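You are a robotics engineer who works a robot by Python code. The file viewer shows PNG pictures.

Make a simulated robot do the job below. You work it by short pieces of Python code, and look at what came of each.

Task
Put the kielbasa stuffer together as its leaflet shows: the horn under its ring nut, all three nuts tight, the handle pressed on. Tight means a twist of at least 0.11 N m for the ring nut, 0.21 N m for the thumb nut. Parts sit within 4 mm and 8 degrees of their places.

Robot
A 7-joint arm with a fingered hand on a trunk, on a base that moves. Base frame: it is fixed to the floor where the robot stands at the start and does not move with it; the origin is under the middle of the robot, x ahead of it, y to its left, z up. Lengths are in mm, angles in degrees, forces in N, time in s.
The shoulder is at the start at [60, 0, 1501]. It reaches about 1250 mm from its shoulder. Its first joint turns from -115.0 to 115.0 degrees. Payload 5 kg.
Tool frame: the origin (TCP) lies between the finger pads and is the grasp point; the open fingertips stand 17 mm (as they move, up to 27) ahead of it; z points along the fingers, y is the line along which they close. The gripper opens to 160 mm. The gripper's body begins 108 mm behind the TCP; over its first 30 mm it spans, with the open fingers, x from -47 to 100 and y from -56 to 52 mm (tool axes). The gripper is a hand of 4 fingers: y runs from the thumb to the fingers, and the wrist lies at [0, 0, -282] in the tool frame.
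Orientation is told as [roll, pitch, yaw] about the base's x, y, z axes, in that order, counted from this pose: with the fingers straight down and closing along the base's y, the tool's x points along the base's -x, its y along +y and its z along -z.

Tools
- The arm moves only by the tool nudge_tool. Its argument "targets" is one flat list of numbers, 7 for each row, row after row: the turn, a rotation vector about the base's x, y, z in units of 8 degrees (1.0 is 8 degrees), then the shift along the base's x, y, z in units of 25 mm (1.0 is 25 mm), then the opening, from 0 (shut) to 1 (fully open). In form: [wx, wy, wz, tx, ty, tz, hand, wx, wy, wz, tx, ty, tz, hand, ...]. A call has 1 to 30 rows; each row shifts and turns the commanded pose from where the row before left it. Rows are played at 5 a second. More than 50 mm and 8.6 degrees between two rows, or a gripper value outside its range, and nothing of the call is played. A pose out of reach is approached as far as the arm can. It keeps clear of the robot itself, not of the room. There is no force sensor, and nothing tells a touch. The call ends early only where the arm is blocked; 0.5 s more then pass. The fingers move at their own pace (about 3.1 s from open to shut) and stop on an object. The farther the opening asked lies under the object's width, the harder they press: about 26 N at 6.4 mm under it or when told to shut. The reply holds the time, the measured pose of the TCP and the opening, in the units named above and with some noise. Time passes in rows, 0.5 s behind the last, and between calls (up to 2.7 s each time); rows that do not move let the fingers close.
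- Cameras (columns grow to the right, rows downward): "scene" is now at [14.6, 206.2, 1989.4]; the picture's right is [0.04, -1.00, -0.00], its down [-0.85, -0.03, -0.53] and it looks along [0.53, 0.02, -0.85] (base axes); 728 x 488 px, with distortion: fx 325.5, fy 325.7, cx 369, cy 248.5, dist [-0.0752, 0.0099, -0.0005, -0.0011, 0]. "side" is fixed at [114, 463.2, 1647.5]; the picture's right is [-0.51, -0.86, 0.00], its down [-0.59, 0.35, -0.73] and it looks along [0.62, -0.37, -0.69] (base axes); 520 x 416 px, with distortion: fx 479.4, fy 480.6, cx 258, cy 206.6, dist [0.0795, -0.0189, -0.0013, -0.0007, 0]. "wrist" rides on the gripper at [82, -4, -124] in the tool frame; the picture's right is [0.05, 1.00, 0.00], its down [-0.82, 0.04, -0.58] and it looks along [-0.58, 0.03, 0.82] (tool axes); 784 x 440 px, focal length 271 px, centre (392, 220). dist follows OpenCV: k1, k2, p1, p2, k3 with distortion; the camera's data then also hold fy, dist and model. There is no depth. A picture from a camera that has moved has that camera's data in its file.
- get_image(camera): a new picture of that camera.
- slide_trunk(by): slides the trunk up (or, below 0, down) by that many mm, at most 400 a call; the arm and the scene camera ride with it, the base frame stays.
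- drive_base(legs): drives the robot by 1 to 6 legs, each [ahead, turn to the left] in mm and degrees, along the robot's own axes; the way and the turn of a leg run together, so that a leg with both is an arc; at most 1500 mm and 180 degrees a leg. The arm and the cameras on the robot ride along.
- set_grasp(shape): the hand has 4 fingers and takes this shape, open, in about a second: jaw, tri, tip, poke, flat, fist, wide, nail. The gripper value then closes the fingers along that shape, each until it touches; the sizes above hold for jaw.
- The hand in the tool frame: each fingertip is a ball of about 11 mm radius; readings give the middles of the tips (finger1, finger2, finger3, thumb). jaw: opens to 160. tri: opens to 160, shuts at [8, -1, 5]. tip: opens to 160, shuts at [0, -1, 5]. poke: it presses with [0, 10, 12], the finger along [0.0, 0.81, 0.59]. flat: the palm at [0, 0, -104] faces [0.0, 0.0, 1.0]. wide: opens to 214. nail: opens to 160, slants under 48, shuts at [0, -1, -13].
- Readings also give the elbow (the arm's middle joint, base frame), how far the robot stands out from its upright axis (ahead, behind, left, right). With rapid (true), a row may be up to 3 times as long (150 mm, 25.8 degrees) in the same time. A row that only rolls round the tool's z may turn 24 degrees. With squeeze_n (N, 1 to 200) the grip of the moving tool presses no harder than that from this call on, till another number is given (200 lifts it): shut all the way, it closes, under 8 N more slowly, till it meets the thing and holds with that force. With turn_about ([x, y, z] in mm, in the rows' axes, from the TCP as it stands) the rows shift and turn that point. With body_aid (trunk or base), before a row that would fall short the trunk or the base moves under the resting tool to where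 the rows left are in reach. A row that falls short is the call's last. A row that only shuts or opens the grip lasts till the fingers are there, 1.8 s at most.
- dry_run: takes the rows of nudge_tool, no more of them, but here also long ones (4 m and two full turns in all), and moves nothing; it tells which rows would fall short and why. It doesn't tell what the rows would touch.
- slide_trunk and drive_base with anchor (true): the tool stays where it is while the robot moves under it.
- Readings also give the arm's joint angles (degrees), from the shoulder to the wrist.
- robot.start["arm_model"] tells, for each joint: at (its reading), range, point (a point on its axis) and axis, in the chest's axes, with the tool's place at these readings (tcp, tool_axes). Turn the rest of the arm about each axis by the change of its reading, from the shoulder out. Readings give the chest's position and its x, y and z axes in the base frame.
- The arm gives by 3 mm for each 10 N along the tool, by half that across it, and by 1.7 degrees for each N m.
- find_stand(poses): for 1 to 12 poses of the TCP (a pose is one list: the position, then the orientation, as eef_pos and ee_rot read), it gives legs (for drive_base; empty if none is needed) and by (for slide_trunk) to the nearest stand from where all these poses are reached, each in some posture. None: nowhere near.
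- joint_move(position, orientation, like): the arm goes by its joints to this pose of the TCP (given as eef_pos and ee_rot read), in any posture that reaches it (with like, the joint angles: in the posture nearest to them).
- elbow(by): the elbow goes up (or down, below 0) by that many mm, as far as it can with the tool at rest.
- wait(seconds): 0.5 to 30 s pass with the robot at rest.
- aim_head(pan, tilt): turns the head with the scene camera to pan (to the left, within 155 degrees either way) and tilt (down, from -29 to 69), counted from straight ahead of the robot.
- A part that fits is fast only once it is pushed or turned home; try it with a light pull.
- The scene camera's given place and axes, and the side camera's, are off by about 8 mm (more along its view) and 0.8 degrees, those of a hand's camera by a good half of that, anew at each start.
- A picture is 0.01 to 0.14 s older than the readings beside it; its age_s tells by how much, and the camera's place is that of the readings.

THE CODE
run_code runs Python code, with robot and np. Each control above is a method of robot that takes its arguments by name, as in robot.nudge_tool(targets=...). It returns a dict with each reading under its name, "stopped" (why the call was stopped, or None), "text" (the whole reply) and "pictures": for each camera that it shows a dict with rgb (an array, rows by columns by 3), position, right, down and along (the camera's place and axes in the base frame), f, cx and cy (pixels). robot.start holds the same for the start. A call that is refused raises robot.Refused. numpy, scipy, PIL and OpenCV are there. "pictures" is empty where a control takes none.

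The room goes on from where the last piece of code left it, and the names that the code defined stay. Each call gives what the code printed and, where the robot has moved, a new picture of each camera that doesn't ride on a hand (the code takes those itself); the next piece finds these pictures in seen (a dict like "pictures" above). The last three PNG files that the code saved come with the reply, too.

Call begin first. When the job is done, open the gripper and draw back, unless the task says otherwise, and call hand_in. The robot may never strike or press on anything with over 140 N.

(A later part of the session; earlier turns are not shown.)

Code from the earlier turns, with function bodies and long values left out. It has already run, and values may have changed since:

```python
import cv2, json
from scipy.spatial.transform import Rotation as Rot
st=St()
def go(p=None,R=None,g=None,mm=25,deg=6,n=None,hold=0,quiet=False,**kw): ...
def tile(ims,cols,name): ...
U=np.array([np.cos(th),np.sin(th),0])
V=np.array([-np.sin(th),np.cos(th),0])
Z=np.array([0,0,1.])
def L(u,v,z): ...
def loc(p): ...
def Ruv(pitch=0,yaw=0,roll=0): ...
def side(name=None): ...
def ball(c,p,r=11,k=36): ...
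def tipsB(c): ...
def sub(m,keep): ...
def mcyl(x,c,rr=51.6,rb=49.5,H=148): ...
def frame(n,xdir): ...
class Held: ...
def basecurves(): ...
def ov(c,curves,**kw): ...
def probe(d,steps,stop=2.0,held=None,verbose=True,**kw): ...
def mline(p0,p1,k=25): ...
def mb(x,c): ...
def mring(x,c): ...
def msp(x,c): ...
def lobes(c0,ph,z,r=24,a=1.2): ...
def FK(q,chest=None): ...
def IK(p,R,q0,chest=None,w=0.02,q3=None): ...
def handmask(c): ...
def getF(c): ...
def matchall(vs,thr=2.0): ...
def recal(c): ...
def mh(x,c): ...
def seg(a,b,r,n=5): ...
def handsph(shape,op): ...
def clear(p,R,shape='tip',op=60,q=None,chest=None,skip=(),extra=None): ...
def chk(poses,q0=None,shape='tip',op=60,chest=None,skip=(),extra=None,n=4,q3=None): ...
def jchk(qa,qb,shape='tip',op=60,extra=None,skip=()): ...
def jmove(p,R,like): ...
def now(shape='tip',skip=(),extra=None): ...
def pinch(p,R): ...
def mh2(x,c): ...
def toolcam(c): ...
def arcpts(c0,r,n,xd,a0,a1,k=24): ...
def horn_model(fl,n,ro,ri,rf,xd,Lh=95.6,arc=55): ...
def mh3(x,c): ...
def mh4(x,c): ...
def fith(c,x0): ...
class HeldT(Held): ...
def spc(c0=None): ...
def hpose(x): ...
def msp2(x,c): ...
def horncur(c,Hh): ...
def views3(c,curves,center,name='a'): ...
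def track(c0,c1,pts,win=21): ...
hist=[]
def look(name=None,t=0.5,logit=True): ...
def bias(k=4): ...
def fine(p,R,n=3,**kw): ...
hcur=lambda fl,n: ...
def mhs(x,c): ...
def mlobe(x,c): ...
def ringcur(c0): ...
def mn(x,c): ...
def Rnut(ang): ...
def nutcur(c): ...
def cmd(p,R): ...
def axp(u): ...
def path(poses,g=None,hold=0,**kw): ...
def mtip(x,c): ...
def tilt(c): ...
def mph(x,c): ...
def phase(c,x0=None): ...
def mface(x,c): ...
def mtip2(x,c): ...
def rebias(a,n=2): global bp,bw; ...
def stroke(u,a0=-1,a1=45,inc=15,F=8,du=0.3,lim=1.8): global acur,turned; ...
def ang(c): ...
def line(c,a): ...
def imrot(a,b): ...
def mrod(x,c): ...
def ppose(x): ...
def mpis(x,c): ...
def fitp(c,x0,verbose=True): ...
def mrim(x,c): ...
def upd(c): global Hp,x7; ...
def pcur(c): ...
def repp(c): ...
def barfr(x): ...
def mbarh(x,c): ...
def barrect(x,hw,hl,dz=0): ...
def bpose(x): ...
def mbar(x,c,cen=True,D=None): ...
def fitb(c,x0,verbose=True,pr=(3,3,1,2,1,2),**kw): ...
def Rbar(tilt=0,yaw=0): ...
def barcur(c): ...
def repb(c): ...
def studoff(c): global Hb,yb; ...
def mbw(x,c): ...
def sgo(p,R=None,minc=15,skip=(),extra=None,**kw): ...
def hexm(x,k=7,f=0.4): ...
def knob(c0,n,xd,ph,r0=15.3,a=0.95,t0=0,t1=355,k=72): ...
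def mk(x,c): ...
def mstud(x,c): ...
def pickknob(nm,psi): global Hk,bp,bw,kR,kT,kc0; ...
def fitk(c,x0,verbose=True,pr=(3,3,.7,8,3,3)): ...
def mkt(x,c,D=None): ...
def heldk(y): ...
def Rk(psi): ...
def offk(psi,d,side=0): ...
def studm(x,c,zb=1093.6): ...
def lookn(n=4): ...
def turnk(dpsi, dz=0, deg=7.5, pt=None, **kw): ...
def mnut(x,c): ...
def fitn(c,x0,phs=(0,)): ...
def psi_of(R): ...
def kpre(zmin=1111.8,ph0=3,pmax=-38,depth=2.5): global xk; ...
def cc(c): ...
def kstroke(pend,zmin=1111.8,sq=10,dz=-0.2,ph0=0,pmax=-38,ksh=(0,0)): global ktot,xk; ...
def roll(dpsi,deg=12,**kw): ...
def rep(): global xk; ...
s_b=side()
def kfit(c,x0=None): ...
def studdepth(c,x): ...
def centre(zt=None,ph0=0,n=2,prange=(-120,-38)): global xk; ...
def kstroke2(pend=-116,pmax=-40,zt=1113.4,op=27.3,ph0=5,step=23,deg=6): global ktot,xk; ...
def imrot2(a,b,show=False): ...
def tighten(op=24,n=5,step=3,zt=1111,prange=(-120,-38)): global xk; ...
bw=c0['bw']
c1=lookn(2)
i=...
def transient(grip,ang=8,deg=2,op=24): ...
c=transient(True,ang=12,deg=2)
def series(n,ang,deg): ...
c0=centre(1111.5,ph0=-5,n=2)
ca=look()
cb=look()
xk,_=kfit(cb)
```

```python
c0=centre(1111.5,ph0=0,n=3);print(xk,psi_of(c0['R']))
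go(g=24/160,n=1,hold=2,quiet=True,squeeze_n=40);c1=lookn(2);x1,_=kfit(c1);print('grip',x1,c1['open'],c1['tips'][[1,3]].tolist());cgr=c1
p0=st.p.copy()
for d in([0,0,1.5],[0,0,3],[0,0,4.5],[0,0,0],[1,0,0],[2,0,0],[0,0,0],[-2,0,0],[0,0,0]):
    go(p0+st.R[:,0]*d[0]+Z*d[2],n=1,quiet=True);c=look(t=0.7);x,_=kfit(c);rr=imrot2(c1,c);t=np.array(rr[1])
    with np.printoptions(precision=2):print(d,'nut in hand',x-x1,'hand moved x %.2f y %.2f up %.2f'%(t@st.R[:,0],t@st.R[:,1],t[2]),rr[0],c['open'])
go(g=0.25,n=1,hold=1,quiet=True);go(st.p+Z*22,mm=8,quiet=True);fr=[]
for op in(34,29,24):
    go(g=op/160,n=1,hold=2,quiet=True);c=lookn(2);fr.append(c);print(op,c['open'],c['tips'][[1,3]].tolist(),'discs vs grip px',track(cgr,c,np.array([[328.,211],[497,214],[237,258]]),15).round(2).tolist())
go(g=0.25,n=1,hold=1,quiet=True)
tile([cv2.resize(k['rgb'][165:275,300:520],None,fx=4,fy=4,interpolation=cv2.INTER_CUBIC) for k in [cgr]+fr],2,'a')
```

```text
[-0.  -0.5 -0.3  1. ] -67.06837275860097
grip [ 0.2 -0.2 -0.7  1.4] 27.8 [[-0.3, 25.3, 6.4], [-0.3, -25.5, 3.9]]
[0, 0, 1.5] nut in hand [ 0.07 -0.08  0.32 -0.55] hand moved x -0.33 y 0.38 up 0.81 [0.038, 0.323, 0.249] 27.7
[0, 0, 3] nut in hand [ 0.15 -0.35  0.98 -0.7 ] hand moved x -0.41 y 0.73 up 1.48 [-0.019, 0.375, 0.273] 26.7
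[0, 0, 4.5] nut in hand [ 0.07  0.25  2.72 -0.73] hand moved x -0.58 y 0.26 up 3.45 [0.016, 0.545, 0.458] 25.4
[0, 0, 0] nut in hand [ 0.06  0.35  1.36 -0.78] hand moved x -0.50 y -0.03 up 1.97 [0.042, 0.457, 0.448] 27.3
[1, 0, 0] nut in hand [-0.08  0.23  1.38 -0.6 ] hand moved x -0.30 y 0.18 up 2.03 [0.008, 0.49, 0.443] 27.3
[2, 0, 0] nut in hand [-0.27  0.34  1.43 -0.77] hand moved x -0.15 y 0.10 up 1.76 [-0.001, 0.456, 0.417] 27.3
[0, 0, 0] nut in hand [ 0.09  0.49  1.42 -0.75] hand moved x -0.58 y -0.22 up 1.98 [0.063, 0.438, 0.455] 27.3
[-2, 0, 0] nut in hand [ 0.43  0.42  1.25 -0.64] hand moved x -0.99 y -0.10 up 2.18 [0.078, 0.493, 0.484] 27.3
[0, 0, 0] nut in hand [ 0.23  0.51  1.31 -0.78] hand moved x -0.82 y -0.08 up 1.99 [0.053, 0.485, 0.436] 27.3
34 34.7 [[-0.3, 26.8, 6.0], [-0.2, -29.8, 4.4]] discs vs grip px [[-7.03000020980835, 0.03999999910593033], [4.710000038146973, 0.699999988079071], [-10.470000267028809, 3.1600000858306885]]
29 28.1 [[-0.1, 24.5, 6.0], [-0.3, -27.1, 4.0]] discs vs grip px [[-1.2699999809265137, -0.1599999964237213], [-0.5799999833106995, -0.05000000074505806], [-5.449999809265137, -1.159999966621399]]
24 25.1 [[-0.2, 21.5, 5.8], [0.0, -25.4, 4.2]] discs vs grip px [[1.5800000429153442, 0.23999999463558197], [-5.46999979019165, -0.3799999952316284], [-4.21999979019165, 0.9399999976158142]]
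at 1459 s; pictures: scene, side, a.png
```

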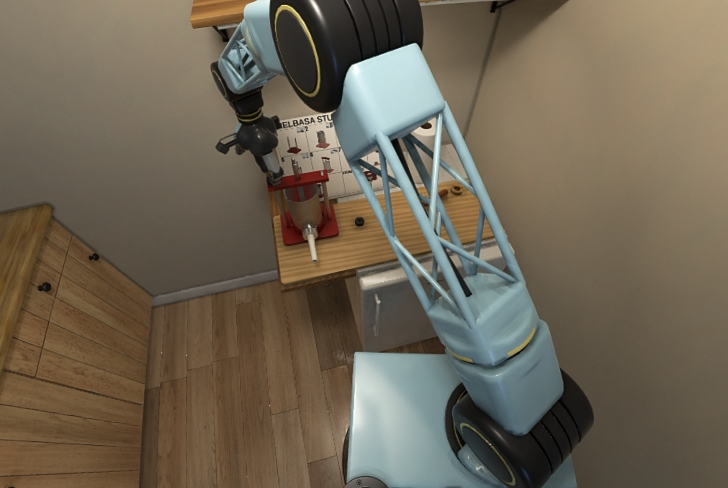

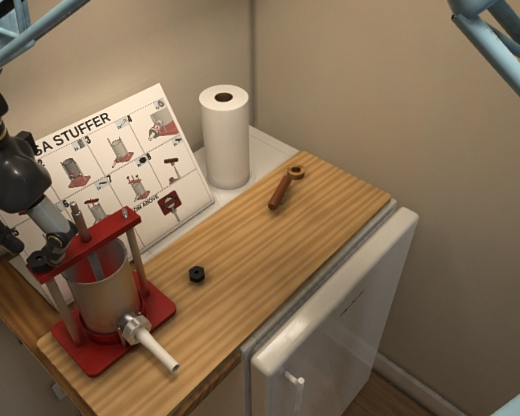

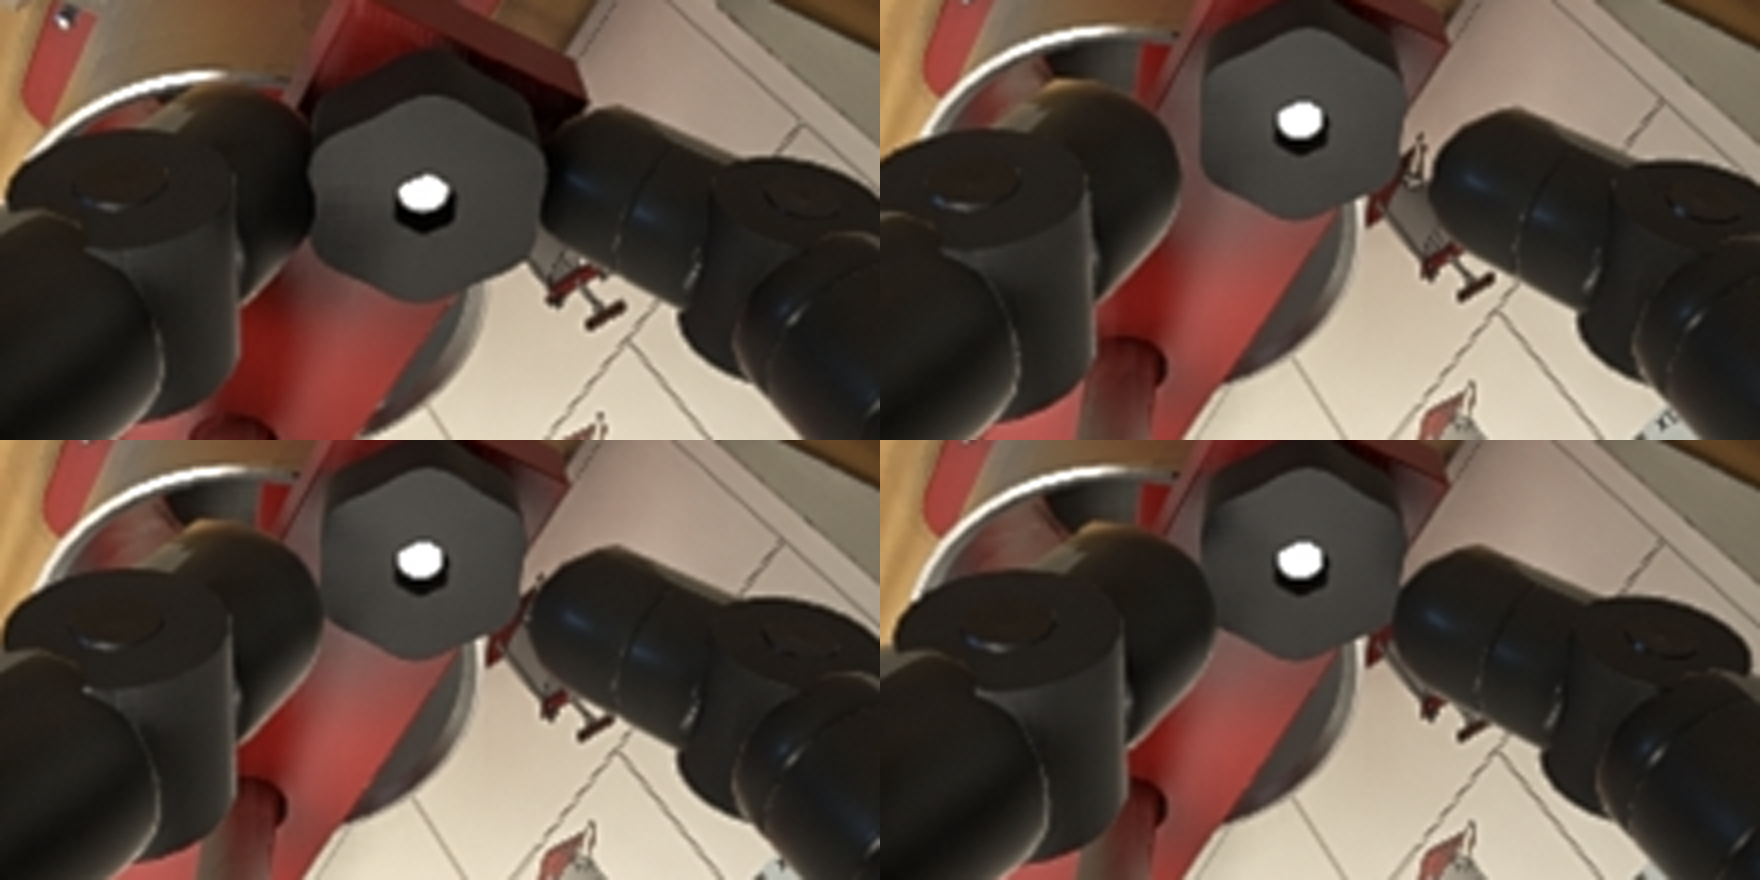

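```python
c=lookn(2);bp,bw=c['bp'],c['bw'];print(loc(c['tcp']),psi_of(c['R']))
sL=np.array([3.7,70.0])
Rt=Ruv(0,-90);pt=L(sL[0]-51,sL[1]+31,1134)
sgo(*cmd(pt,Rt),minc=8,skip=('postL',),mm=15);go(g=0.5,n=1,hold=1,quiet=True);c=lookn(2);bp,bw=c['bp'],c['bw'];print(c['tips'][[1,3]].tolist())
print(clear(L(sL[0]-51,sL[1]+24,1113),Rt,'tip',80,skip=('postL',)))
go(*cmd(L(sL[0]-51,sL[1]+31,1113),Rt),mm=6,quiet=True);go(st.p-V*1.0,quiet=True);c1=lookn(3);print(loc(c1['tcp']));prev=c1;cum=np.zeros(2);cs3=[c1]
for i in range(8):
    go(st.p-V*1.0,n=1,quiet=True);c=look(t=0.7);rr=imrot2(prev,c);cs3.append(c);t=np.array(rr[1])
    w=np.array([rr[0][0]*U+rr[0][1]*V+rr[0][2]*Z])[0];t=t+np.cross(np.radians(w),c['tcp']-c['position'])
    cum+=[t@V+1.0,rr[0][2]];print(i,'step v %.2f'%(t@V),'rot',rr[0],'lag %.2f yaw %.2f'%tuple(cum),loc(c['tcp']));prev=c
    if cum[0]>1.8 or abs(cum[1])>0.9: break
go(st.p+V*6,n=2,quiet=True);c=look();print('released',imrot2(prev,c))
tile([cs3[0]['rgb'],cs3[-1]['rgb']],2,'a')
```

```text
[   2.1   71.6 1134.6] -66.83000529595678
[ -45.5   99.5 1133.7] [-46.2, 40.9, -5.0, 85.2, 3.6, 54.0, 23.5] elbow [-412.9  -64.1 1652.7] [(25, 'bar'), (42, 'shelf'), (61, 'rod')]
[[-0.6, 49.7, 5.6], [-0.5, -53.4, 4.0]]
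[(3, 'bar'), (49, 'rod'), (57, 'cyl')]
[ -47.2   99.7 1111.7]
0 step v -0.65 rot [-0.006, -0.008, 0.008] lag 0.35 yaw 0.01 [ -48.3   99.6 1112.1]
1 step v -1.33 rot [-0.01, 0.003, 0.014] lag 0.01 yaw 0.02 [ -48.1   98.  1112.3]
2 step v -0.65 rot [-0.003, -0.001, 0.008] lag 0.37 yaw 0.03 [ -48.    96.9 1113. ]
3 step v -0.98 rot [-0.002, 0.006, 0.011] lag 0.39 yaw 0.04 [ -48.    95.6 1112.5]
4 step v -1.21 rot [-0.003, 0.003, 0.029] lag 0.18 yaw 0.07 [ -48.1   94.9 1113.2]
5 step v -0.44 rot [-0.008, 0.023, 0.053] lag 0.74 yaw 0.12 [ -47.9   93.8 1113.7]
6 step v -0.76 rot [-0.017, -0.068, 0.142] lag 0.98 yaw 0.27 [ -47.8   93.7 1112.9]
7 step v -0.52 rot [0.022, 0.044, 0.147] lag 1.46 yaw 0.41 [ -46.5   93.8 1113. ]
released ([-0.02, -0.023, -0.417], [-0.72, 4.77, -1.06], 368, 0.075)
at 1478 s; pictures: scene, side, a.png
```

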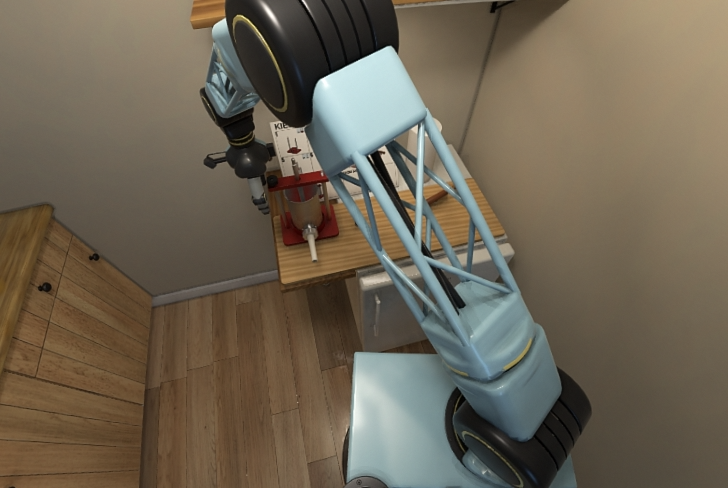

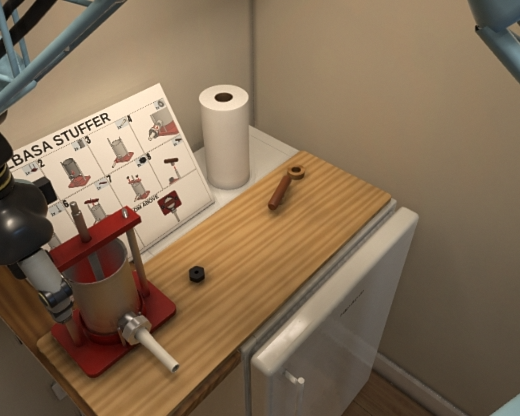

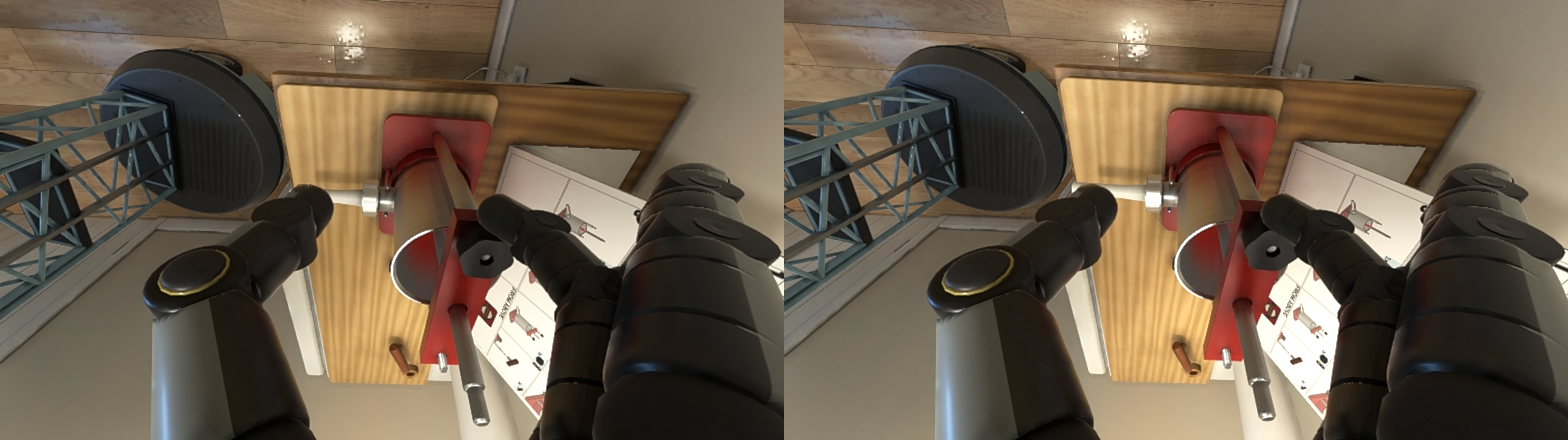

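```python
go(st.p+Z*22,mm=8,quiet=True);go(g=0.26,n=1,hold=1,quiet=True);c=lookn(2);bp,bw=c['bp'],c['bw']
sgo(*cmd(L(*sL,1134),Ruv(0,-66)),minc=8,skip=('postL',),mm=15);c=lookn(2);bp,bw=c['bp'],c['bw']
go(*cmd(L(*sL,1114),Ruv(0,-66)),mm=6,quiet=True);xk=np.array([0,0,2.,0])
c0=centre(1111,ph0=-2,n=3);print(xk,psi_of(c0['R']),c0['bw'])
def windup(g,sq,n=4,ang=1.0):
    global xk
    ca=look();go(g=g,n=1,hold=3,quiet=True,squeeze_n=sq);c1=look(t=1.0);x,_=kfit(c1)
    print('g %.0f sq %d'%(g*160,sq),x,c1['open'],'discs',track(cgr,c1,np.array([[328.,211],[497,214],[237,258]]),15).round(1).astype(float).round(1).tolist(),imrot2(ca,c1)[:2]);prev=c1;cum=0
    for i in range(n):
        roll(-ang,ang);c=look(t=0.5);x,_=kfit(c);r=imrot2(prev,c)[0][2];cum+=r+ang*0.965;prev=c
        with np.printoptions(precision=2):print('  step %.3f cum lag %.2f'%(r,cum),x,c['open'],'lobe %.1f'%(psi_of(c['R'])+x[3]))
        if np.hypot(*x[:2])>2.3: break
    go(g=0.25,n=1,hold=1,quiet=True);c2=look();xk,_=kfit(c2);print('  spring-back',imrot2(prev,c2)[:2],'lobe %.1f'%(psi_of(c2['R'])+xk[3]));return prev
ca_=windup(20/160,40);centre(1111,ph0=-2,n=2);cb_=windup(0,26)
tile([cv2.resize(k['rgb'][150:330,200:600],None,fx=2.2,fy=2.2,interpolation=cv2.INTER_CUBIC) for k in (ca_,cb_)],2,'a')
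```

```text
[   4.5   71.1 1133.5] [-38.4, 44.3, 1.4, 78.4, -0.5, 57.2, -0.9] elbow [-371.5  -96.2 1627.5] [(12, 'shelf'), (25, 'bar'), (44, 'rod')]
[ 0.3 -0.6 -1.9 -2.1] -64.30485225531199 [ 0.6 -0.2  0.2]
g 20 sq 40 [ 0.3 -0.9 -1.9 -2. ] 29.4 discs [[-1.8, 0.6], [-0.1, -0.0], [-3.4, 1.3]] ([0.248, -0.457, -0.076], [-0.6, -0.48, 0.09])
  step -0.859 cum lag 0.11 [-0.05 -0.98 -1.78 -1.43] 29.4 lobe -66.7
  step -0.964 cum lag 0.11 [-0.32 -0.95 -1.89 -0.9 ] 29.2 lobe -67.2
  step -0.725 cum lag 0.35 [-0.46 -0.92 -1.92 -0.67] 29.1 lobe -67.6
  step -1.329 cum lag -0.02 [ 0.95 -0.8  -1.83  0.98] 28.4 lobe -67.4
  spring-back ([-0.135, 0.542, 0.204], [0.21, 1.16, -0.13]) lobe -67.8
g 0 sq 26 [ 0.4 -0.  -1.3 -0.8] 28.4 discs [[-0.2, 0.7], [-0.2, -0.0], [-1.3, 1.1]] ([0.122, -0.539, -0.296], [-0.24, -0.41, -0.58])
  step -0.723 cum lag 0.24 [ 0.44  0.05 -1.4  -0.26] 28.0 lobe -67.5
  step -1.092 cum lag 0.11 [ 0.69  0.21 -1.48  1.08] 28.2 lobe -67.3
  step -0.641 cum lag 0.44 [ 0.56  0.09 -1.41  1.54] 28.2 lobe -67.4
  step -1.043 cum lag 0.36 [ 1.1   0.05 -1.73  2.6 ] 27.8 lobe -67.4
  spring-back ([-0.132, 0.484, 0.07], [0.74, 1.18, -0.3]) lobe -67.6
at 1512 s; pictures: scene, side, a.png
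```

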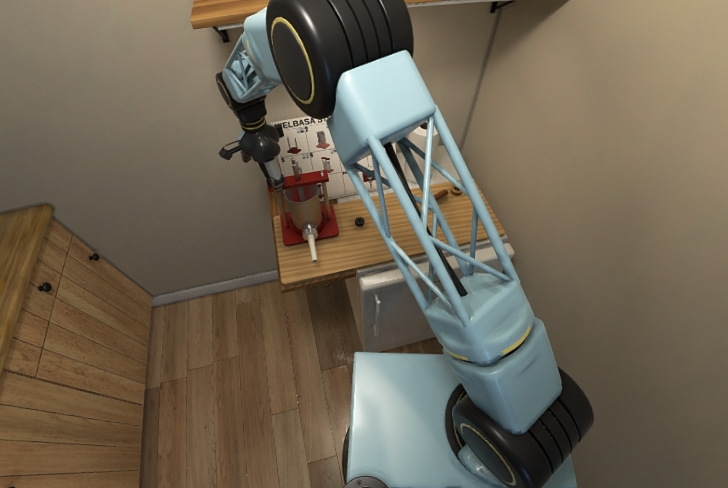

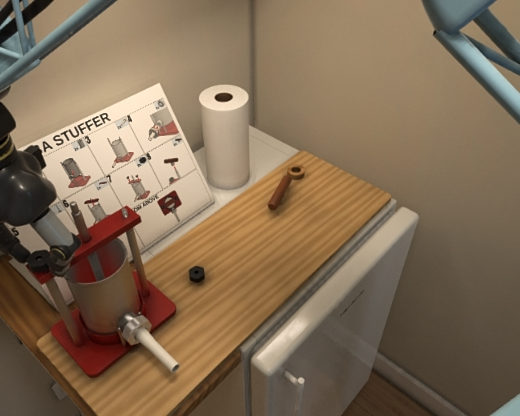

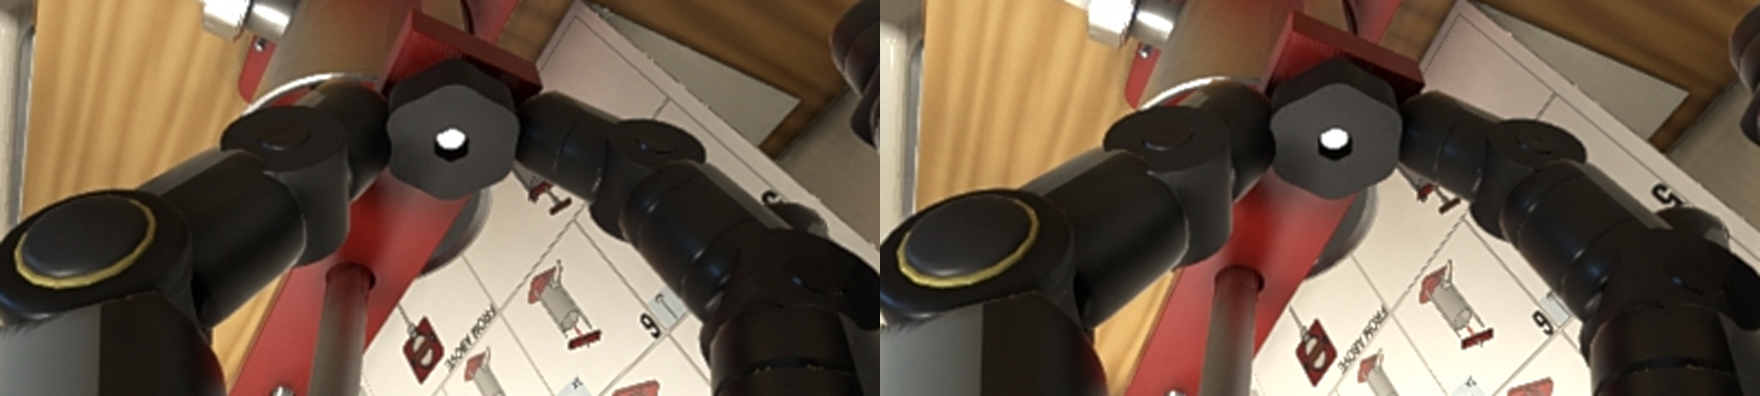

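```python
def centre2(xz=-0.3,ph0=-2,n=3,prange=(-120,-38)):
    global xk
    for i in range(n+1):
        c=lookn(2);xk,sc=kfit(c);assert sc<0.33,(sc,xk)
        off=c['R']@(xk[:3]-[0,0,xz]);ps=psi_of(c['R']);dp=float(np.clip(ps+xk[3]-ph0,*prange)-ps)
        if i==n or (np.linalg.norm(off[:2])<0.5 and abs(off[2])<0.6 and abs(dp)<1.5): return c
        assert np.linalg.norm(off)<8
        tl=np.cross(c['R'][:,2],-Z);tl=tl*0.7 if np.linalg.norm(tl)>0.006 and i==0 else tl*0
        go(st.p+off*0.85,Rot.from_rotvec(np.radians(dp)*Z+tl).as_matrix()@st.R,quiet=True,mm=5,deg=7);xk=np.r_[0,0,xz,xk[3]-dp]
c0=centre2(0,-2);print(xk,loc(c0['tcp']),psi_of(c0['R']))
prev=c0;fs=[]
for i in range(3):
    roll(-1,1);c=look();fs.append(imrot2(prev,c)[0][2]);prev=c
print('free steps',fs)
c0=centre2(0,-1)
ca_=windup(0,26,n=16)
```

```text
[ 0.1 -0.5  0.  -2.3] [   4.3   68.9 1112.5] -65.59744268452515
free steps [-0.48, -0.977, -0.974]
g 0 sq 26 [ 0.7 -0.3 -0.6  0.1] 28.7 discs [[-0.8, 0.6], [-1.0, -0.1], [-2.8, 1.7]] ([0.16, -0.522, -0.253], [-0.24, -0.63, -0.33])
  step -0.889 cum lag 0.08 [ 0.88 -0.34 -0.58  1.04] 28.3 lobe -67.3
  step -0.878 cum lag 0.16 [ 1.07 -0.4  -0.51  1.81] 28.2 lobe -67.4
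  step -1.029 cum lag 0.10 [ 1.16 -0.51 -0.48  2.76] 27.9 lobe -67.5
  step -0.978 cum lag 0.09 [ 1.36 -0.44 -0.51  3.41] 27.9 lobe -67.8
  step -0.904 cum lag 0.15 [ 1.35 -0.45 -0.53  4.49] 27.6 lobe -67.7
  step -0.858 cum lag 0.25 [ 1.33 -0.48 -0.39  5.26] 27.3 lobe -67.7
  step -0.909 cum lag 0.31 [ 1.35 -0.45 -0.47  5.9 ] 27.3 lobe -68.1
  step -0.917 cum lag 0.36 [ 1.45 -0.46 -0.54  6.91] 27.3 lobe -67.9
  step -1.158 cum lag 0.16 [ 1.6  -0.34 -0.44  8.17] 26.9 lobe -67.8
  step -0.884 cum lag 0.25 [ 1.6  -0.34 -0.44  8.72] 26.5 lobe -68.3
  step -0.846 cum lag 0.36 [ 1.58 -0.32 -0.57  9.22] 27.1 lobe -68.6
  step -0.834 cum lag 0.50 [ 1.65 -0.53 -0.38 10.22] 27.1 lobe -68.5
  step -1.422 cum lag 0.04 [ 1.59 -0.37 -0.43 11.4 ] 27.2 lobe -68.7
  step -0.837 cum lag 0.17 [ 1.46 -0.56 -0.46 12.09] 27.0 lobe -68.9
  step -0.903 cum lag 0.23 [ 1.15 -0.72 -0.49 13.14] 27.1 lobe -68.7
  step -0.843 cum lag 0.35 [ 1.13 -0.72 -0.4  14.22] 27.0 lobe -68.5
  spring-back ([-0.013, 0.108, -0.144], [0.46, 0.46, 1.64]) lobe -68.4
at 1542 s; pictures: scene, side
```

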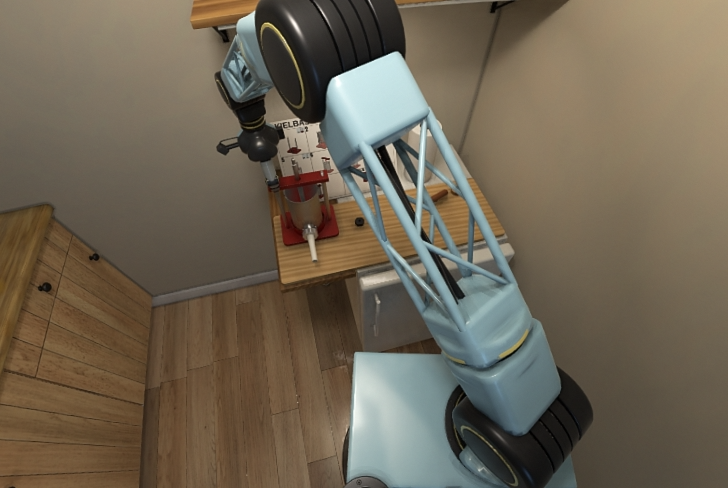

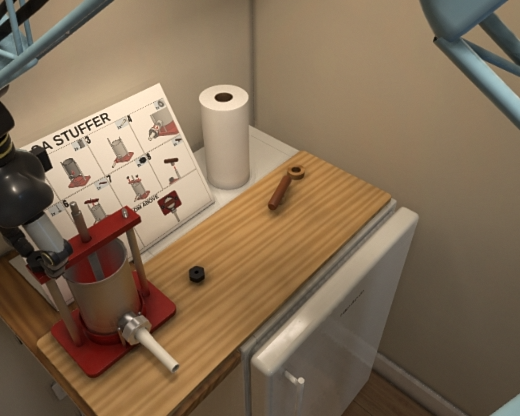

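```python
hs=hist[-19:]
fp=np.array([[328.,211],[497,214],[237,258],[575,272],[362,205],[448,207]])
for a,h in zip(hs[:-1],hs[1:]):
    d=track(cgr,h,fp,15);rr=imrot2(a,h);w=rr[0][0]*U+rr[0][1]*V+rr[0][2]*Z;t=np.array(rr[1])+np.cross(np.radians(w),h['tcp']-h['position'])
    print(round(psi_of(h['R']),1),h['open'],' '.join('(%.1f %.1f)'%tuple(k) for k in d),'| rot',rr[0],'tcp',(h['R'].T@t).round(2).tolist())
s_c=side();print(track(s_b,s_c,np.array([[92.,376],[174,310],[178,368],[125,214],[42,286]]),11).round(2))
```

```text
-67.3 28.7 (-0.8 0.6) (-1.0 -0.1) (-2.8 1.7) (-14.1 0.7) (-1.1 0.5) (-0.4 0.2) | rot [0.16, -0.522, -0.253] tcp [-0.5, 0.2, 0.14]
-68.3 28.3 (-0.8 0.6) (-1.7 -0.2) (-6.3 -0.2) (-4.2 -1.1) (-1.3 0.7) (-0.7 0.7) | rot [-0.101, -0.276, -0.889] tcp [-0.18, -0.27, 0.04]
-69.2 28.2 (-0.8 0.6) (-2.7 -0.2) (-4.0 -0.1) (-3.4 -1.1) (-0.5 1.2) (-1.6 0.6) | rot [0.015, 0.219, -0.878] tcp [-0.27, -0.09, 0.14]
-70.2 27.9 (-1.1 0.6) (-3.0 -0.2) (-4.7 0.1) (-3.6 -1.0) (0.3 1.3) (-2.1 1.0) | rot [-0.231, -0.219, -1.029] tcp [-0.14, -0.07, 0.3]
-71.2 27.9 (-0.8 0.6) (-3.6 -0.3) (-7.0 1.1) (-5.2 -1.2) (-0.4 1.1) (-2.1 1.1) | rot [0.321, 0.14, -0.978] tcp [-0.15, -0.33, -0.04]
-72.2 27.6 (-0.9 0.5) (-3.8 -0.2) (-2.9 1.7) (-4.0 -1.4) (-0.1 1.5) (-2.5 1.5) | rot [-0.113, -0.217, -0.904] tcp [0.01, -0.16, 0.16]
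-73.0 27.3 (-1.3 0.5) (-4.1 -0.3) (-1.5 0.5) (-1.6 0.1) (0.6 1.6) (-3.1 1.5) | rot [-0.201, 0.231, -0.858] tcp [0.01, -0.13, 0.19]
-74.0 27.3 (-1.4 0.4) (-4.2 -0.4) (-8.1 0.3) (-4.9 -2.2) (-0.8 0.6) (-2.7 2.2) | rot [0.185, 0.044, -0.909] tcp [0.03, -0.34, 0.04]
-74.9 27.3 (-1.2 0.5) (-4.5 -0.4) (-4.7 -1.6) (-3.9 -1.0) (0.5 1.5) (-3.3 2.2) | rot [0.19, 0.063, -0.917] tcp [-0.11, -0.21, 0.06]
-76.0 26.9 (-1.0 0.5) (-4.6 -0.4) (-6.0 -0.3) (63.7 93.8) (0.5 1.2) (-3.8 2.5) | rot [-0.245, -0.197, -1.158] tcp [-0.16, -0.4, 0.2]
-77.0 26.5 (-0.7 0.5) (-4.6 -0.4) (-5.8 -1.1) (-5.5 -1.9) (0.4 1.2) (-4.1 2.6) | rot [0.184, 0.078, -0.884] tcp [0.04, -0.28, -0.09]
-77.8 27.1 (-0.5 0.5) (-4.7 -0.4) (-7.2 0.1) (-17.0 0.4) (0.7 1.6) (-3.5 3.6) | rot [0.033, -0.3, -0.846] tcp [-0.02, -0.26, 0.13]
-78.7 27.1 (-0.2 0.5) (-5.4 -0.4) (-4.0 0.6) (-10.2 5.6) (0.6 1.1) (-4.8 5.5) | rot [-0.277, 0.286, -0.834] tcp [-0.23, 0.0, -0.06]
-80.1 27.2 (-0.3 0.5) (-5.2 -0.3) (-9.9 -1.2) (-12.2 1.1) (0.8 1.2) (-4.3 5.9) | rot [0.104, -0.121, -1.422] tcp [0.15, -0.45, -0.07]
-81.0 27.0 (-0.1 0.4) (-5.2 -0.3) (-6.6 0.2) (-10.0 6.2) (0.9 1.4) (-4.8 6.7) | rot [0.114, 0.262, -0.837] tcp [0.18, -0.04, -0.01]
-81.9 27.1 (0.8 0.4) (-5.6 -0.3) (-4.2 0.9) (2.9 15.4) (1.0 1.3) (-3.3 3.9) | rot [-0.018, -0.162, -0.903] tcp [0.15, -0.08, 0.22]
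-82.7 27.0 (0.5 0.4) (-5.8 -0.3) (-9.2 -1.6) (2.7 15.2) (2.7 1.1) (-5.5 5.7) | rot [0.017, -0.11, -0.843] tcp [0.02, -0.18, -0.24]
-82.9 41.3 (-14.0 -1.2) (10.5 1.4) (-19.8 3.4) (164.2 103.7) (-9.4 4.2) (7.8 3.0) | rot [-0.013, 0.108, -0.144] tcp [0.2, 0.18, -1.62]
[[-0.2  0.1]
 [ 0.1 -0.1]
 [-0.2  0.1]
 [-0.1  0. ]
 [ 0.  -0.1]]
at 1542 s; pictures: none, as the robot has not moved
```

```python
def tiny(op,n=12,ang=0.2,sq=40,ph0=0,xz=0.0,pre=True):
    global xk
    c0=centre2(xz,ph0-2.5);roll(-2,1);ca=look()
    if pre:
        for i in range(3): roll(-ang,ang)
        cb=look();print('free 3 steps',imrot2(ca,cb)[0]);ca=cb
    go(g=op/160,n=1,hold=3,quiet=True,squeeze_n=sq);c1=look(t=1.0);x,_=kfit(c1);print('op',op,x,c1['open'],imrot2(ca,c1)[:2])
    for i in range(n):
        roll(-ang,ang);c=look(t=0.5);x,_=kfit(c);rr=imrot2(ca,c)
        with np.printoptions(precision=2):print('  lag %.2f'%(rr[0][2]+ang*(i+1)*0.98),'tilt',rr[0][:2],x,c['open'],'lobe %.1f'%(psi_of(c['R'])+x[3]))
        if np.hypot(*x[:2])>2.3: break
    go(g=0.25,n=1,hold=1,quiet=True);c2=look();xk,_=kfit(c2);print('  spring-back',imrot2(c,c2)[:2],'lobe %.1f'%(psi_of(c2['R'])+xk[3]))
tiny(24,n=14)
```

```text
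free 3 steps [-0.004, 0.015, -0.995]
op 24 [ 0.1 -0.5 -0.1  0.8] 29.9 ([0.245, -0.36, -0.003], [-0.53, -0.53, 0.42])
  lag 0.19 tilt [0.245, -0.361] [ 0.1  -0.53 -0.13  0.7 ] 29.9 lobe -68.4
  lag 0.12 tilt [0.417, -0.296] [ 0.11 -0.51 -0.22  0.82] 29.9 lobe -68.6
  lag 0.10 tilt [0.213, -0.241] [-0.06 -0.52 -0.11  0.97] 29.9 lobe -68.6
  lag 0.06 tilt [0.438, -0.252] [-0.13 -0.48 -0.16  1.38] 29.9 lobe -68.5
  lag 0.26 tilt [0.388, -0.185] [-0.09 -0.39 -0.08  1.4 ] 29.5 lobe -68.5
  lag 0.20 tilt [0.228, -0.213] [-0.06 -0.53 -0.11  1.66] 29.7 lobe -68.5
  lag 0.35 tilt [0.22, -0.233] [-0.07 -0.45 -0.13  1.65] 29.7 lobe -68.5
  lag -0.05 tilt [0.459, -0.152] [-0.08 -0.4  -0.26  2.02] 29.7 lobe -68.8
  lag 0.15 tilt [0.452, -0.154] [-0.13 -0.4  -0.2   2.06] 29.7 lobe -68.7
  lag 0.34 tilt [0.429, -0.104] [-0.1  -0.38 -0.15  2.09] 29.7 lobe -68.7
  lag -0.03 tilt [0.491, -0.357] [ 0.04 -0.51 -0.28  2.86] 29.7 lobe -68.6
  lag 0.12 tilt [0.461, -0.36] [ 0.07 -0.42 -0.27  2.91] 29.7 lobe -68.5
  lag 0.33 tilt [0.45, -0.321] [ 0.07 -0.5  -0.15  2.88] 29.7 lobe -68.6
  lag -0.04 tilt [0.191, -0.11] [ 0.16 -0.75 -0.11  3.47] 29.3 lobe -68.5
  spring-back ([-0.111, 0.396, 0.07], [-0.19, 0.63, 1.11]) lobe -68.8
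at 1569 s; pictures: scene, side
```

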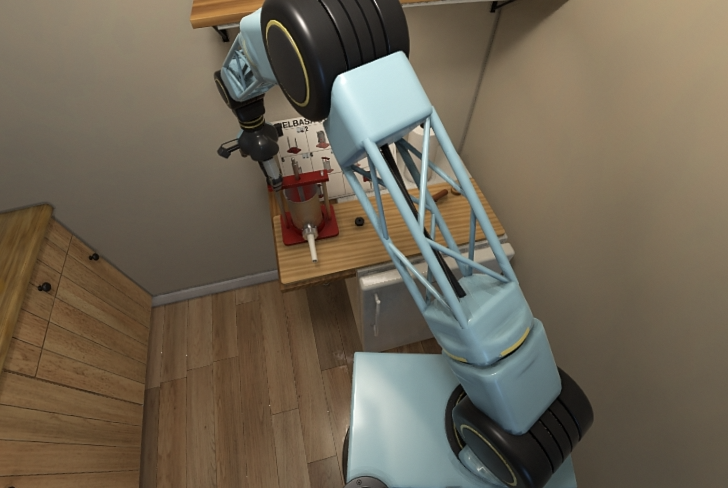

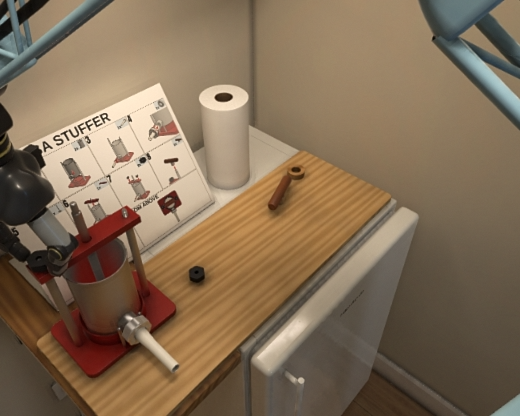

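```python
ca=look()
for i in range(12):
    roll(-0.2,0.2);c=look(t=0.5);rr=imrot2(ca,c);print('lag %.2f'%(rr[0][2]+0.2*(i+1)*0.98),rr[0][:2],rr[1],st.last['joint angles'])
```

```text
lag 0.20 [-0.003, -0.004] [-0.04, 0.0, 0.04] [-40.1, 45.6, -1.0, 78.7, 0.8, 55.9, 4.0]
lag 0.39 [0.0, -0.003] [-0.03, 0.02, 0.04] [-40.1, 45.6, -1.0, 78.7, 0.8, 55.9, 4.0]
lag 0.11 [0.002, 0.012] [0.65, 0.0, -0.71] [-40.1, 45.7, -1.1, 78.7, 0.8, 55.9, 4.4]
lag 0.30 [0.0, 0.011] [0.64, 0.02, -0.68] [-40.1, 45.7, -1.1, 78.7, 0.8, 55.9, 4.4]
lag 0.50 [-0.002, 0.008] [0.64, 0.04, -0.7] [-40.1, 45.7, -1.1, 78.7, 0.8, 55.9, 4.4]
lag 0.20 [-0.014, 0.026] [1.33, 0.88, -1.26] [-40.2, 45.7, -1.2, 78.7, 0.9, 55.9, 4.9]
lag 0.39 [-0.008, 0.015] [1.4, 1.29, -0.24] [-40.2, 45.7, -1.2, 78.6, 0.9, 56.0, 4.9]
lag 0.09 [-0.024, 0.039] [2.17, 1.57, -1.35] [-40.3, 45.8, -1.3, 78.5, 1.0, 56.0, 5.3]
lag 0.29 [-0.024, 0.034] [2.13, 1.57, -1.29] [-40.3, 45.8, -1.3, 78.5, 1.0, 56.0, 5.3]
lag -0.03 [0.409, -0.123] [2.85, 0.28, 0.46] [-40.1, 45.6, -1.3, 78.9, 1.3, 55.6, 5.5]
lag 0.35 [0.235, -0.037] [2.15, 1.02, -0.81] [-40.2, 45.6, -1.3, 78.8, 1.2, 55.7, 5.5]
lag 0.06 [0.232, -0.041] [2.76, 1.89, -0.67] [-40.2, 45.7, -1.4, 78.7, 1.3, 55.7, 5.9]
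at 1580 s; pictures: scene, side
```

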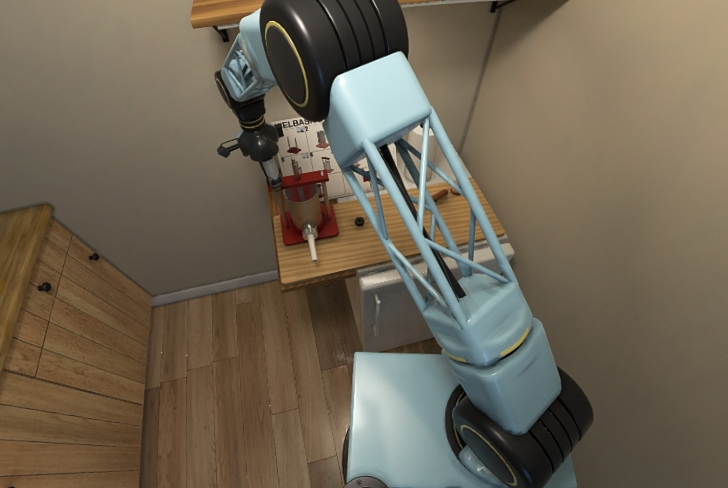

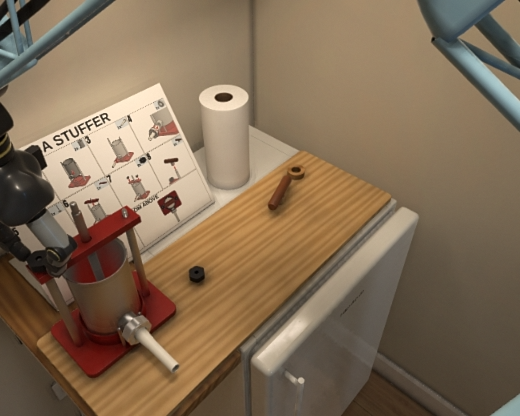

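```python
def steps(n,ref,ang=1.5,tag=''):
    # returns cumulative lag of the hand behind its command
    prev,cum=ref
    for i in range(n):
        roll(-ang,ang);c=look(t=0.5);x,_=kfit(c);r=imrot2(prev,c)[0];cum+=r[2]+ang*0.964;prev=c
        with np.printoptions(precision=2):print(tag,'lag %.2f'%cum,r[:2],x,c['open'],c['tips'][[1,3]][:,1:].ravel().tolist(),'lobe %.1f'%(psi_of(c['R'])+x[3]))
        if np.hypot(*x[:2])>2.5: break
    return prev,cum
def act(ref,f,tag):
    prev,cum=ref;f();c=look(t=0.7);x,_=kfit(c);rr=imrot2(prev,c);cum+=rr[0][2]
    with np.printoptions(precision=2):print(tag,'lag %.2f'%cum,rr[0][:2],'dz %.2f'%rr[1][2],x,c['open'],c['tips'][[1,3]][:,1:].ravel().tolist(),'lobe %.1f'%(psi_of(c['R'])+x[3]))
    return c,cum
c0=centre2(2.0,10);roll(-1.5,1.5);ref=(look(),0);ref=steps(2,ref,tag='free')
ref=act(ref,lambda:go(g=24/160,n=1,hold=3,quiet=True,squeeze_n=200),'grip');ref=steps(4,ref,tag='plain')
ref=act(ref,lambda:go(st.p-Z*3.5,n=2,quiet=True),'push');ref=steps(4,ref,tag='pushed')
ref=act(ref,lambda:go(st.p+Z*3.5,n=2,quiet=True),'unpush')
ref=act(ref,lambda:go(g=0.25,n=1,hold=1,quiet=True),'open');ref=steps(1,ref,tag='free');xk,_=kfit(ref[0])
```

```text
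free lag -0.04 [0.022, -0.004] [-0.18 -0.28  2.32 13.34] 40.0 [29.4, 6.2, -32.2, 4.5] lobe -68.6
free lag -0.07 [0.017, 0.008] [-0.69 -0.51  2.33 14.78] 40.0 [29.4, 6.2, -32.2, 4.5] lobe -68.7
grip lag -0.13 [0.008, -0.031] dz -0.31 [-0.33 -0.16  2.01 15.12] 26.9 [22.1, 6.1, -26.3, 3.4] lobe -68.4
plain lag -0.02 [0.012, -0.052] [-0.19 -0.19  2.09 16.33] 26.9 [22.1, 6.1, -26.3, 3.4] lobe -68.5
plain lag 0.04 [0.024, -0.016] [-0.35 -0.29  1.91 17.88] 26.9 [22.1, 6.1, -26.3, 3.4] lobe -68.4
plain lag 0.19 [0.022, -0.034] [-0.06 -0.19  1.73 18.3 ] 26.9 [22.1, 6.1, -26.3, 3.4] lobe -69.3
plain lag 0.15 [0.02, -0.012] [-0.16 -0.29  1.73 19.37] 26.9 [22.1, 6.1, -26.3, 3.4] lobe -69.7
push lag 0.14 [0.022, -0.043] dz -0.53 [-0.17 -0.28  1.22 19.43] 26.8 [22.1, 6.1, -26.3, 3.4] lobe -69.7
pushed lag 0.07 [0.124, -0.087] [-0.22 -0.31  1.1  19.9 ] 26.9 [22.1, 6.1, -26.3, 3.4] lobe -70.8
pushed lag 0.24 [0.092, -0.049] [-0.1  -0.26  1.08 20.24] 26.9 [22.1, 6.1, -26.3, 3.4] lobe -71.7
pushed lag -0.07 [0.07, -0.04] [-0.4  -0.3   1.09 21.11] 26.9 [22.1, 6.1, -26.3, 3.4] lobe -72.7
pushed lag 0.13 [0.046, -0.055] [-0.09 -0.29  0.88 21.15] 26.9 [22.1, 6.1, -26.3, 3.4] lobe -73.9
unpush lag 0.12 [-0.043, 0.048] dz 0.51 [-0.05 -0.31  1.56 21.41] 26.8 [22.1, 6.1, -26.3, 3.4] lobe -73.6
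open lag -0.09 [-0.016, 0.014] dz 0.13 [ 0.36 -0.36  1.95 22.2 ] 40.0 [30.4, 6.4, -32.8, 3.9] lobe -73.1
free lag -0.13 [0.018, -0.008] [-0.04 -0.6   1.72 24.01] 40.0 [30.4, 6.4, -32.8, 3.9] lobe -72.7
at 1606 s; pictures: scene, side
```

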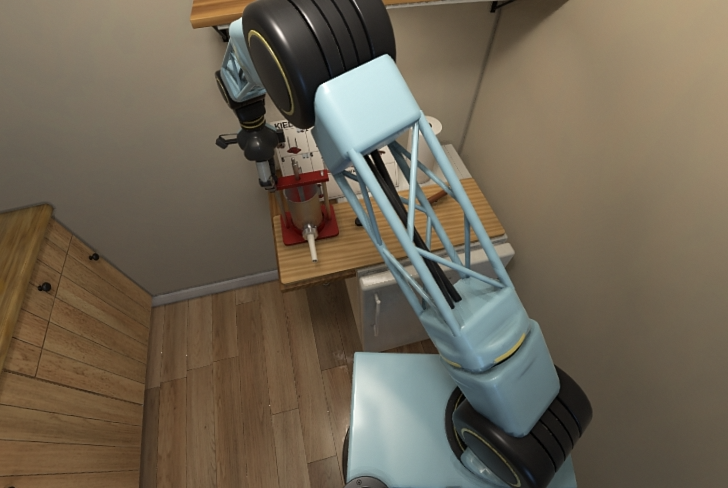

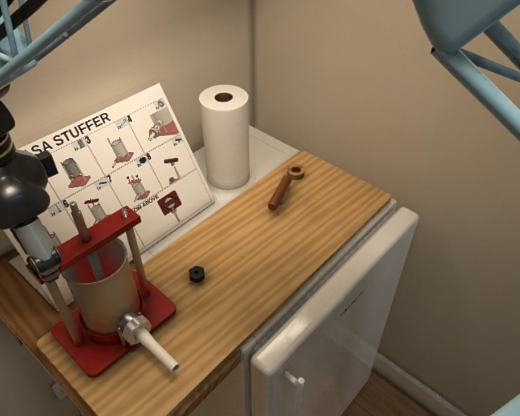

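```python
c0=centre2(1.2,10);roll(-1.5,1.5);ref=(look(),0);ref=steps(2,ref,tag='free');base=ref[1]
ref=act(ref,lambda:go(g=23/160,n=1,hold=3,quiet=True,squeeze_n=200),'grip')
ref=act(ref,lambda:go(st.p-Z*2,n=2,quiet=True),'push')
for i in range(18):
    ref=steps(1,ref,tag='turn');x,_=kfit(ref[0])
    if np.hypot(*x[:2])>2.2 or x[3]>27 or x[3]<0 or ref[1]-base>0.75 or psi_of(ref[0]['R'])<-118: break
ref=act(ref,lambda:go(st.p+Z*2,n=2,quiet=True),'unpush');ca_=ref[0]
ref=act(ref,lambda:go(g=0.25,n=1,hold=1,quiet=True),'open');xk,_=kfit(ref[0])
tile([cv2.resize(k['rgb'][150:280,300:520],None,fx=3.5,fy=3.5,interpolation=cv2.INTER_CUBIC) for k in (ca_,ref[0])],2,'a')
s_c=side();print(track(s_b,s_c,np.array([[92.,376],[174,310],[178,368],[125,214]]),11).round(2))
```

```text
free lag -0.03 [0.009, 0.003] [-1.13 -0.62  1.64 13.31] 40.0 [30.4, 6.4, -32.8, 3.9] lobe -73.6
free lag -0.07 [-0.003, -0.001] [-0.34 -0.55  1.25 14.91] 40.0 [30.4, 6.4, -32.8, 3.9] lobe -73.5
grip lag -0.16 [0.002, -0.021] dz -0.75 [-0.46 -0.1   0.68 15.7 ] 27.9 [21.5, 4.5, -24.6, 3.5] lobe -72.9
push lag -0.16 [0.014, -0.017] dz -0.33 [-0.42 -0.02  0.3  15.13] 27.9 [21.5, 4.5, -24.6, 3.5] lobe -73.4
turn lag -0.17 [0.026, -0.046] [-0.42 -0.04  0.29 16.81] 27.9 [21.5, 4.5, -24.6, 3.5] lobe -73.2
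turn lag -0.06 [0.05, -0.036] [-0.37 -0.05  0.23 17.27] 27.9 [21.5, 4.5, -24.6, 3.5] lobe -74.1
turn lag 0.10 [0.078, -0.023] [-0.33 -0.05  0.13 18.14] 27.9 [21.5, 4.5, -24.6, 3.5] lobe -74.4
turn lag -0.02 [0.091, -0.052] [-0.3  -0.07  0.06 18.64] 27.9 [21.5, 4.5, -24.6, 3.5] lobe -75.5
turn lag 0.22 [0.042, -0.035] [-0.35 -0.07  0.15 18.4 ] 27.9 [21.5, 4.5, -24.6, 3.5] lobe -77.0
turn lag -0.04 [0.021, -0.039] [-0.38 -0.06  0.21 18.63] 27.9 [21.5, 4.5, -24.6, 3.5] lobe -78.6
turn lag 0.19 [0.052, -0.06] [-0.19 -0.03  0.11 19.01] 27.9 [21.5, 4.5, -24.6, 3.5] lobe -79.3
turn lag -0.09 [-0.231, 0.026] [-0.39  0.01  0.17 19.02] 27.8 [21.5, 4.5, -24.6, 3.5] lobe -81.0
turn lag -0.01 [0.069, -0.042] [-0.52  0.04  0.28 19.59] 27.8 [21.5, 4.5, -24.6, 3.5] lobe -81.9
turn lag -0.23 [0.08, -0.035] [-0.45  0.01  0.21 19.79] 27.8 [21.5, 4.5, -24.6, 3.5] lobe -83.4
turn lag -0.00 [0.023, -0.036] [-0.38 -0.02  0.19 19.88] 27.8 [21.5, 4.5, -24.6, 3.5] lobe -84.5
turn lag -0.22 [0.036, -0.036] [-0.39 -0.03  0.25 20.04] 27.8 [21.5, 4.5, -24.6, 3.5] lobe -86.2
turn lag 0.08 [0.018, -0.041] [-0.35 -0.01  0.17 20.16] 27.8 [21.5, 4.5, -24.6, 3.5] lobe -87.1
turn lag -0.13 [0.042, -0.041] [-0.38  0.05  0.12 19.97] 27.8 [21.5, 4.5, -24.6, 3.5] lobe -89.0
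turn lag -0.34 [0.049, -0.047] [-0.58  0.09  0.16 20.92] 27.6 [21.5, 4.5, -24.7, 3.6] lobe -89.7
turn lag -0.01 [-0.44, 0.145] [-0.63 -0.02  0.17 20.67] 27.6 [21.5, 4.5, -24.7, 3.6] lobe -91.1
turn lag -0.18 [0.043, -0.018] [-0.61  0.08  0.17 21.24] 27.6 [21.5, 4.5, -25.5, 3.9] lobe -92.1
turn lag -0.35 [0.01, -0.032] [-0.59  0.12  0.26 21.4 ] 27.6 [21.5, 4.5, -25.2, 4.4] lobe -93.6
unpush lag -0.35 [-0.002, -0.011] dz 0.33 [-0.41  0.12  0.54 21.14] 27.5 [21.5, 4.5, -25.7, 2.5] lobe -93.8
open lag -0.69 [-0.006, 0.024] dz 0.74 [-0.11 -0.14  1.11 22.4 ] 39.5 [31.0, 6.8, -33.2, 4.5] lobe -93.0
[[-0.3  0.1]
 [ 0.4 -0.6]
 [-0.  -0.1]
 [-0.1  0.3]]
at 1637 s; pictures: scene, side, a.png
```

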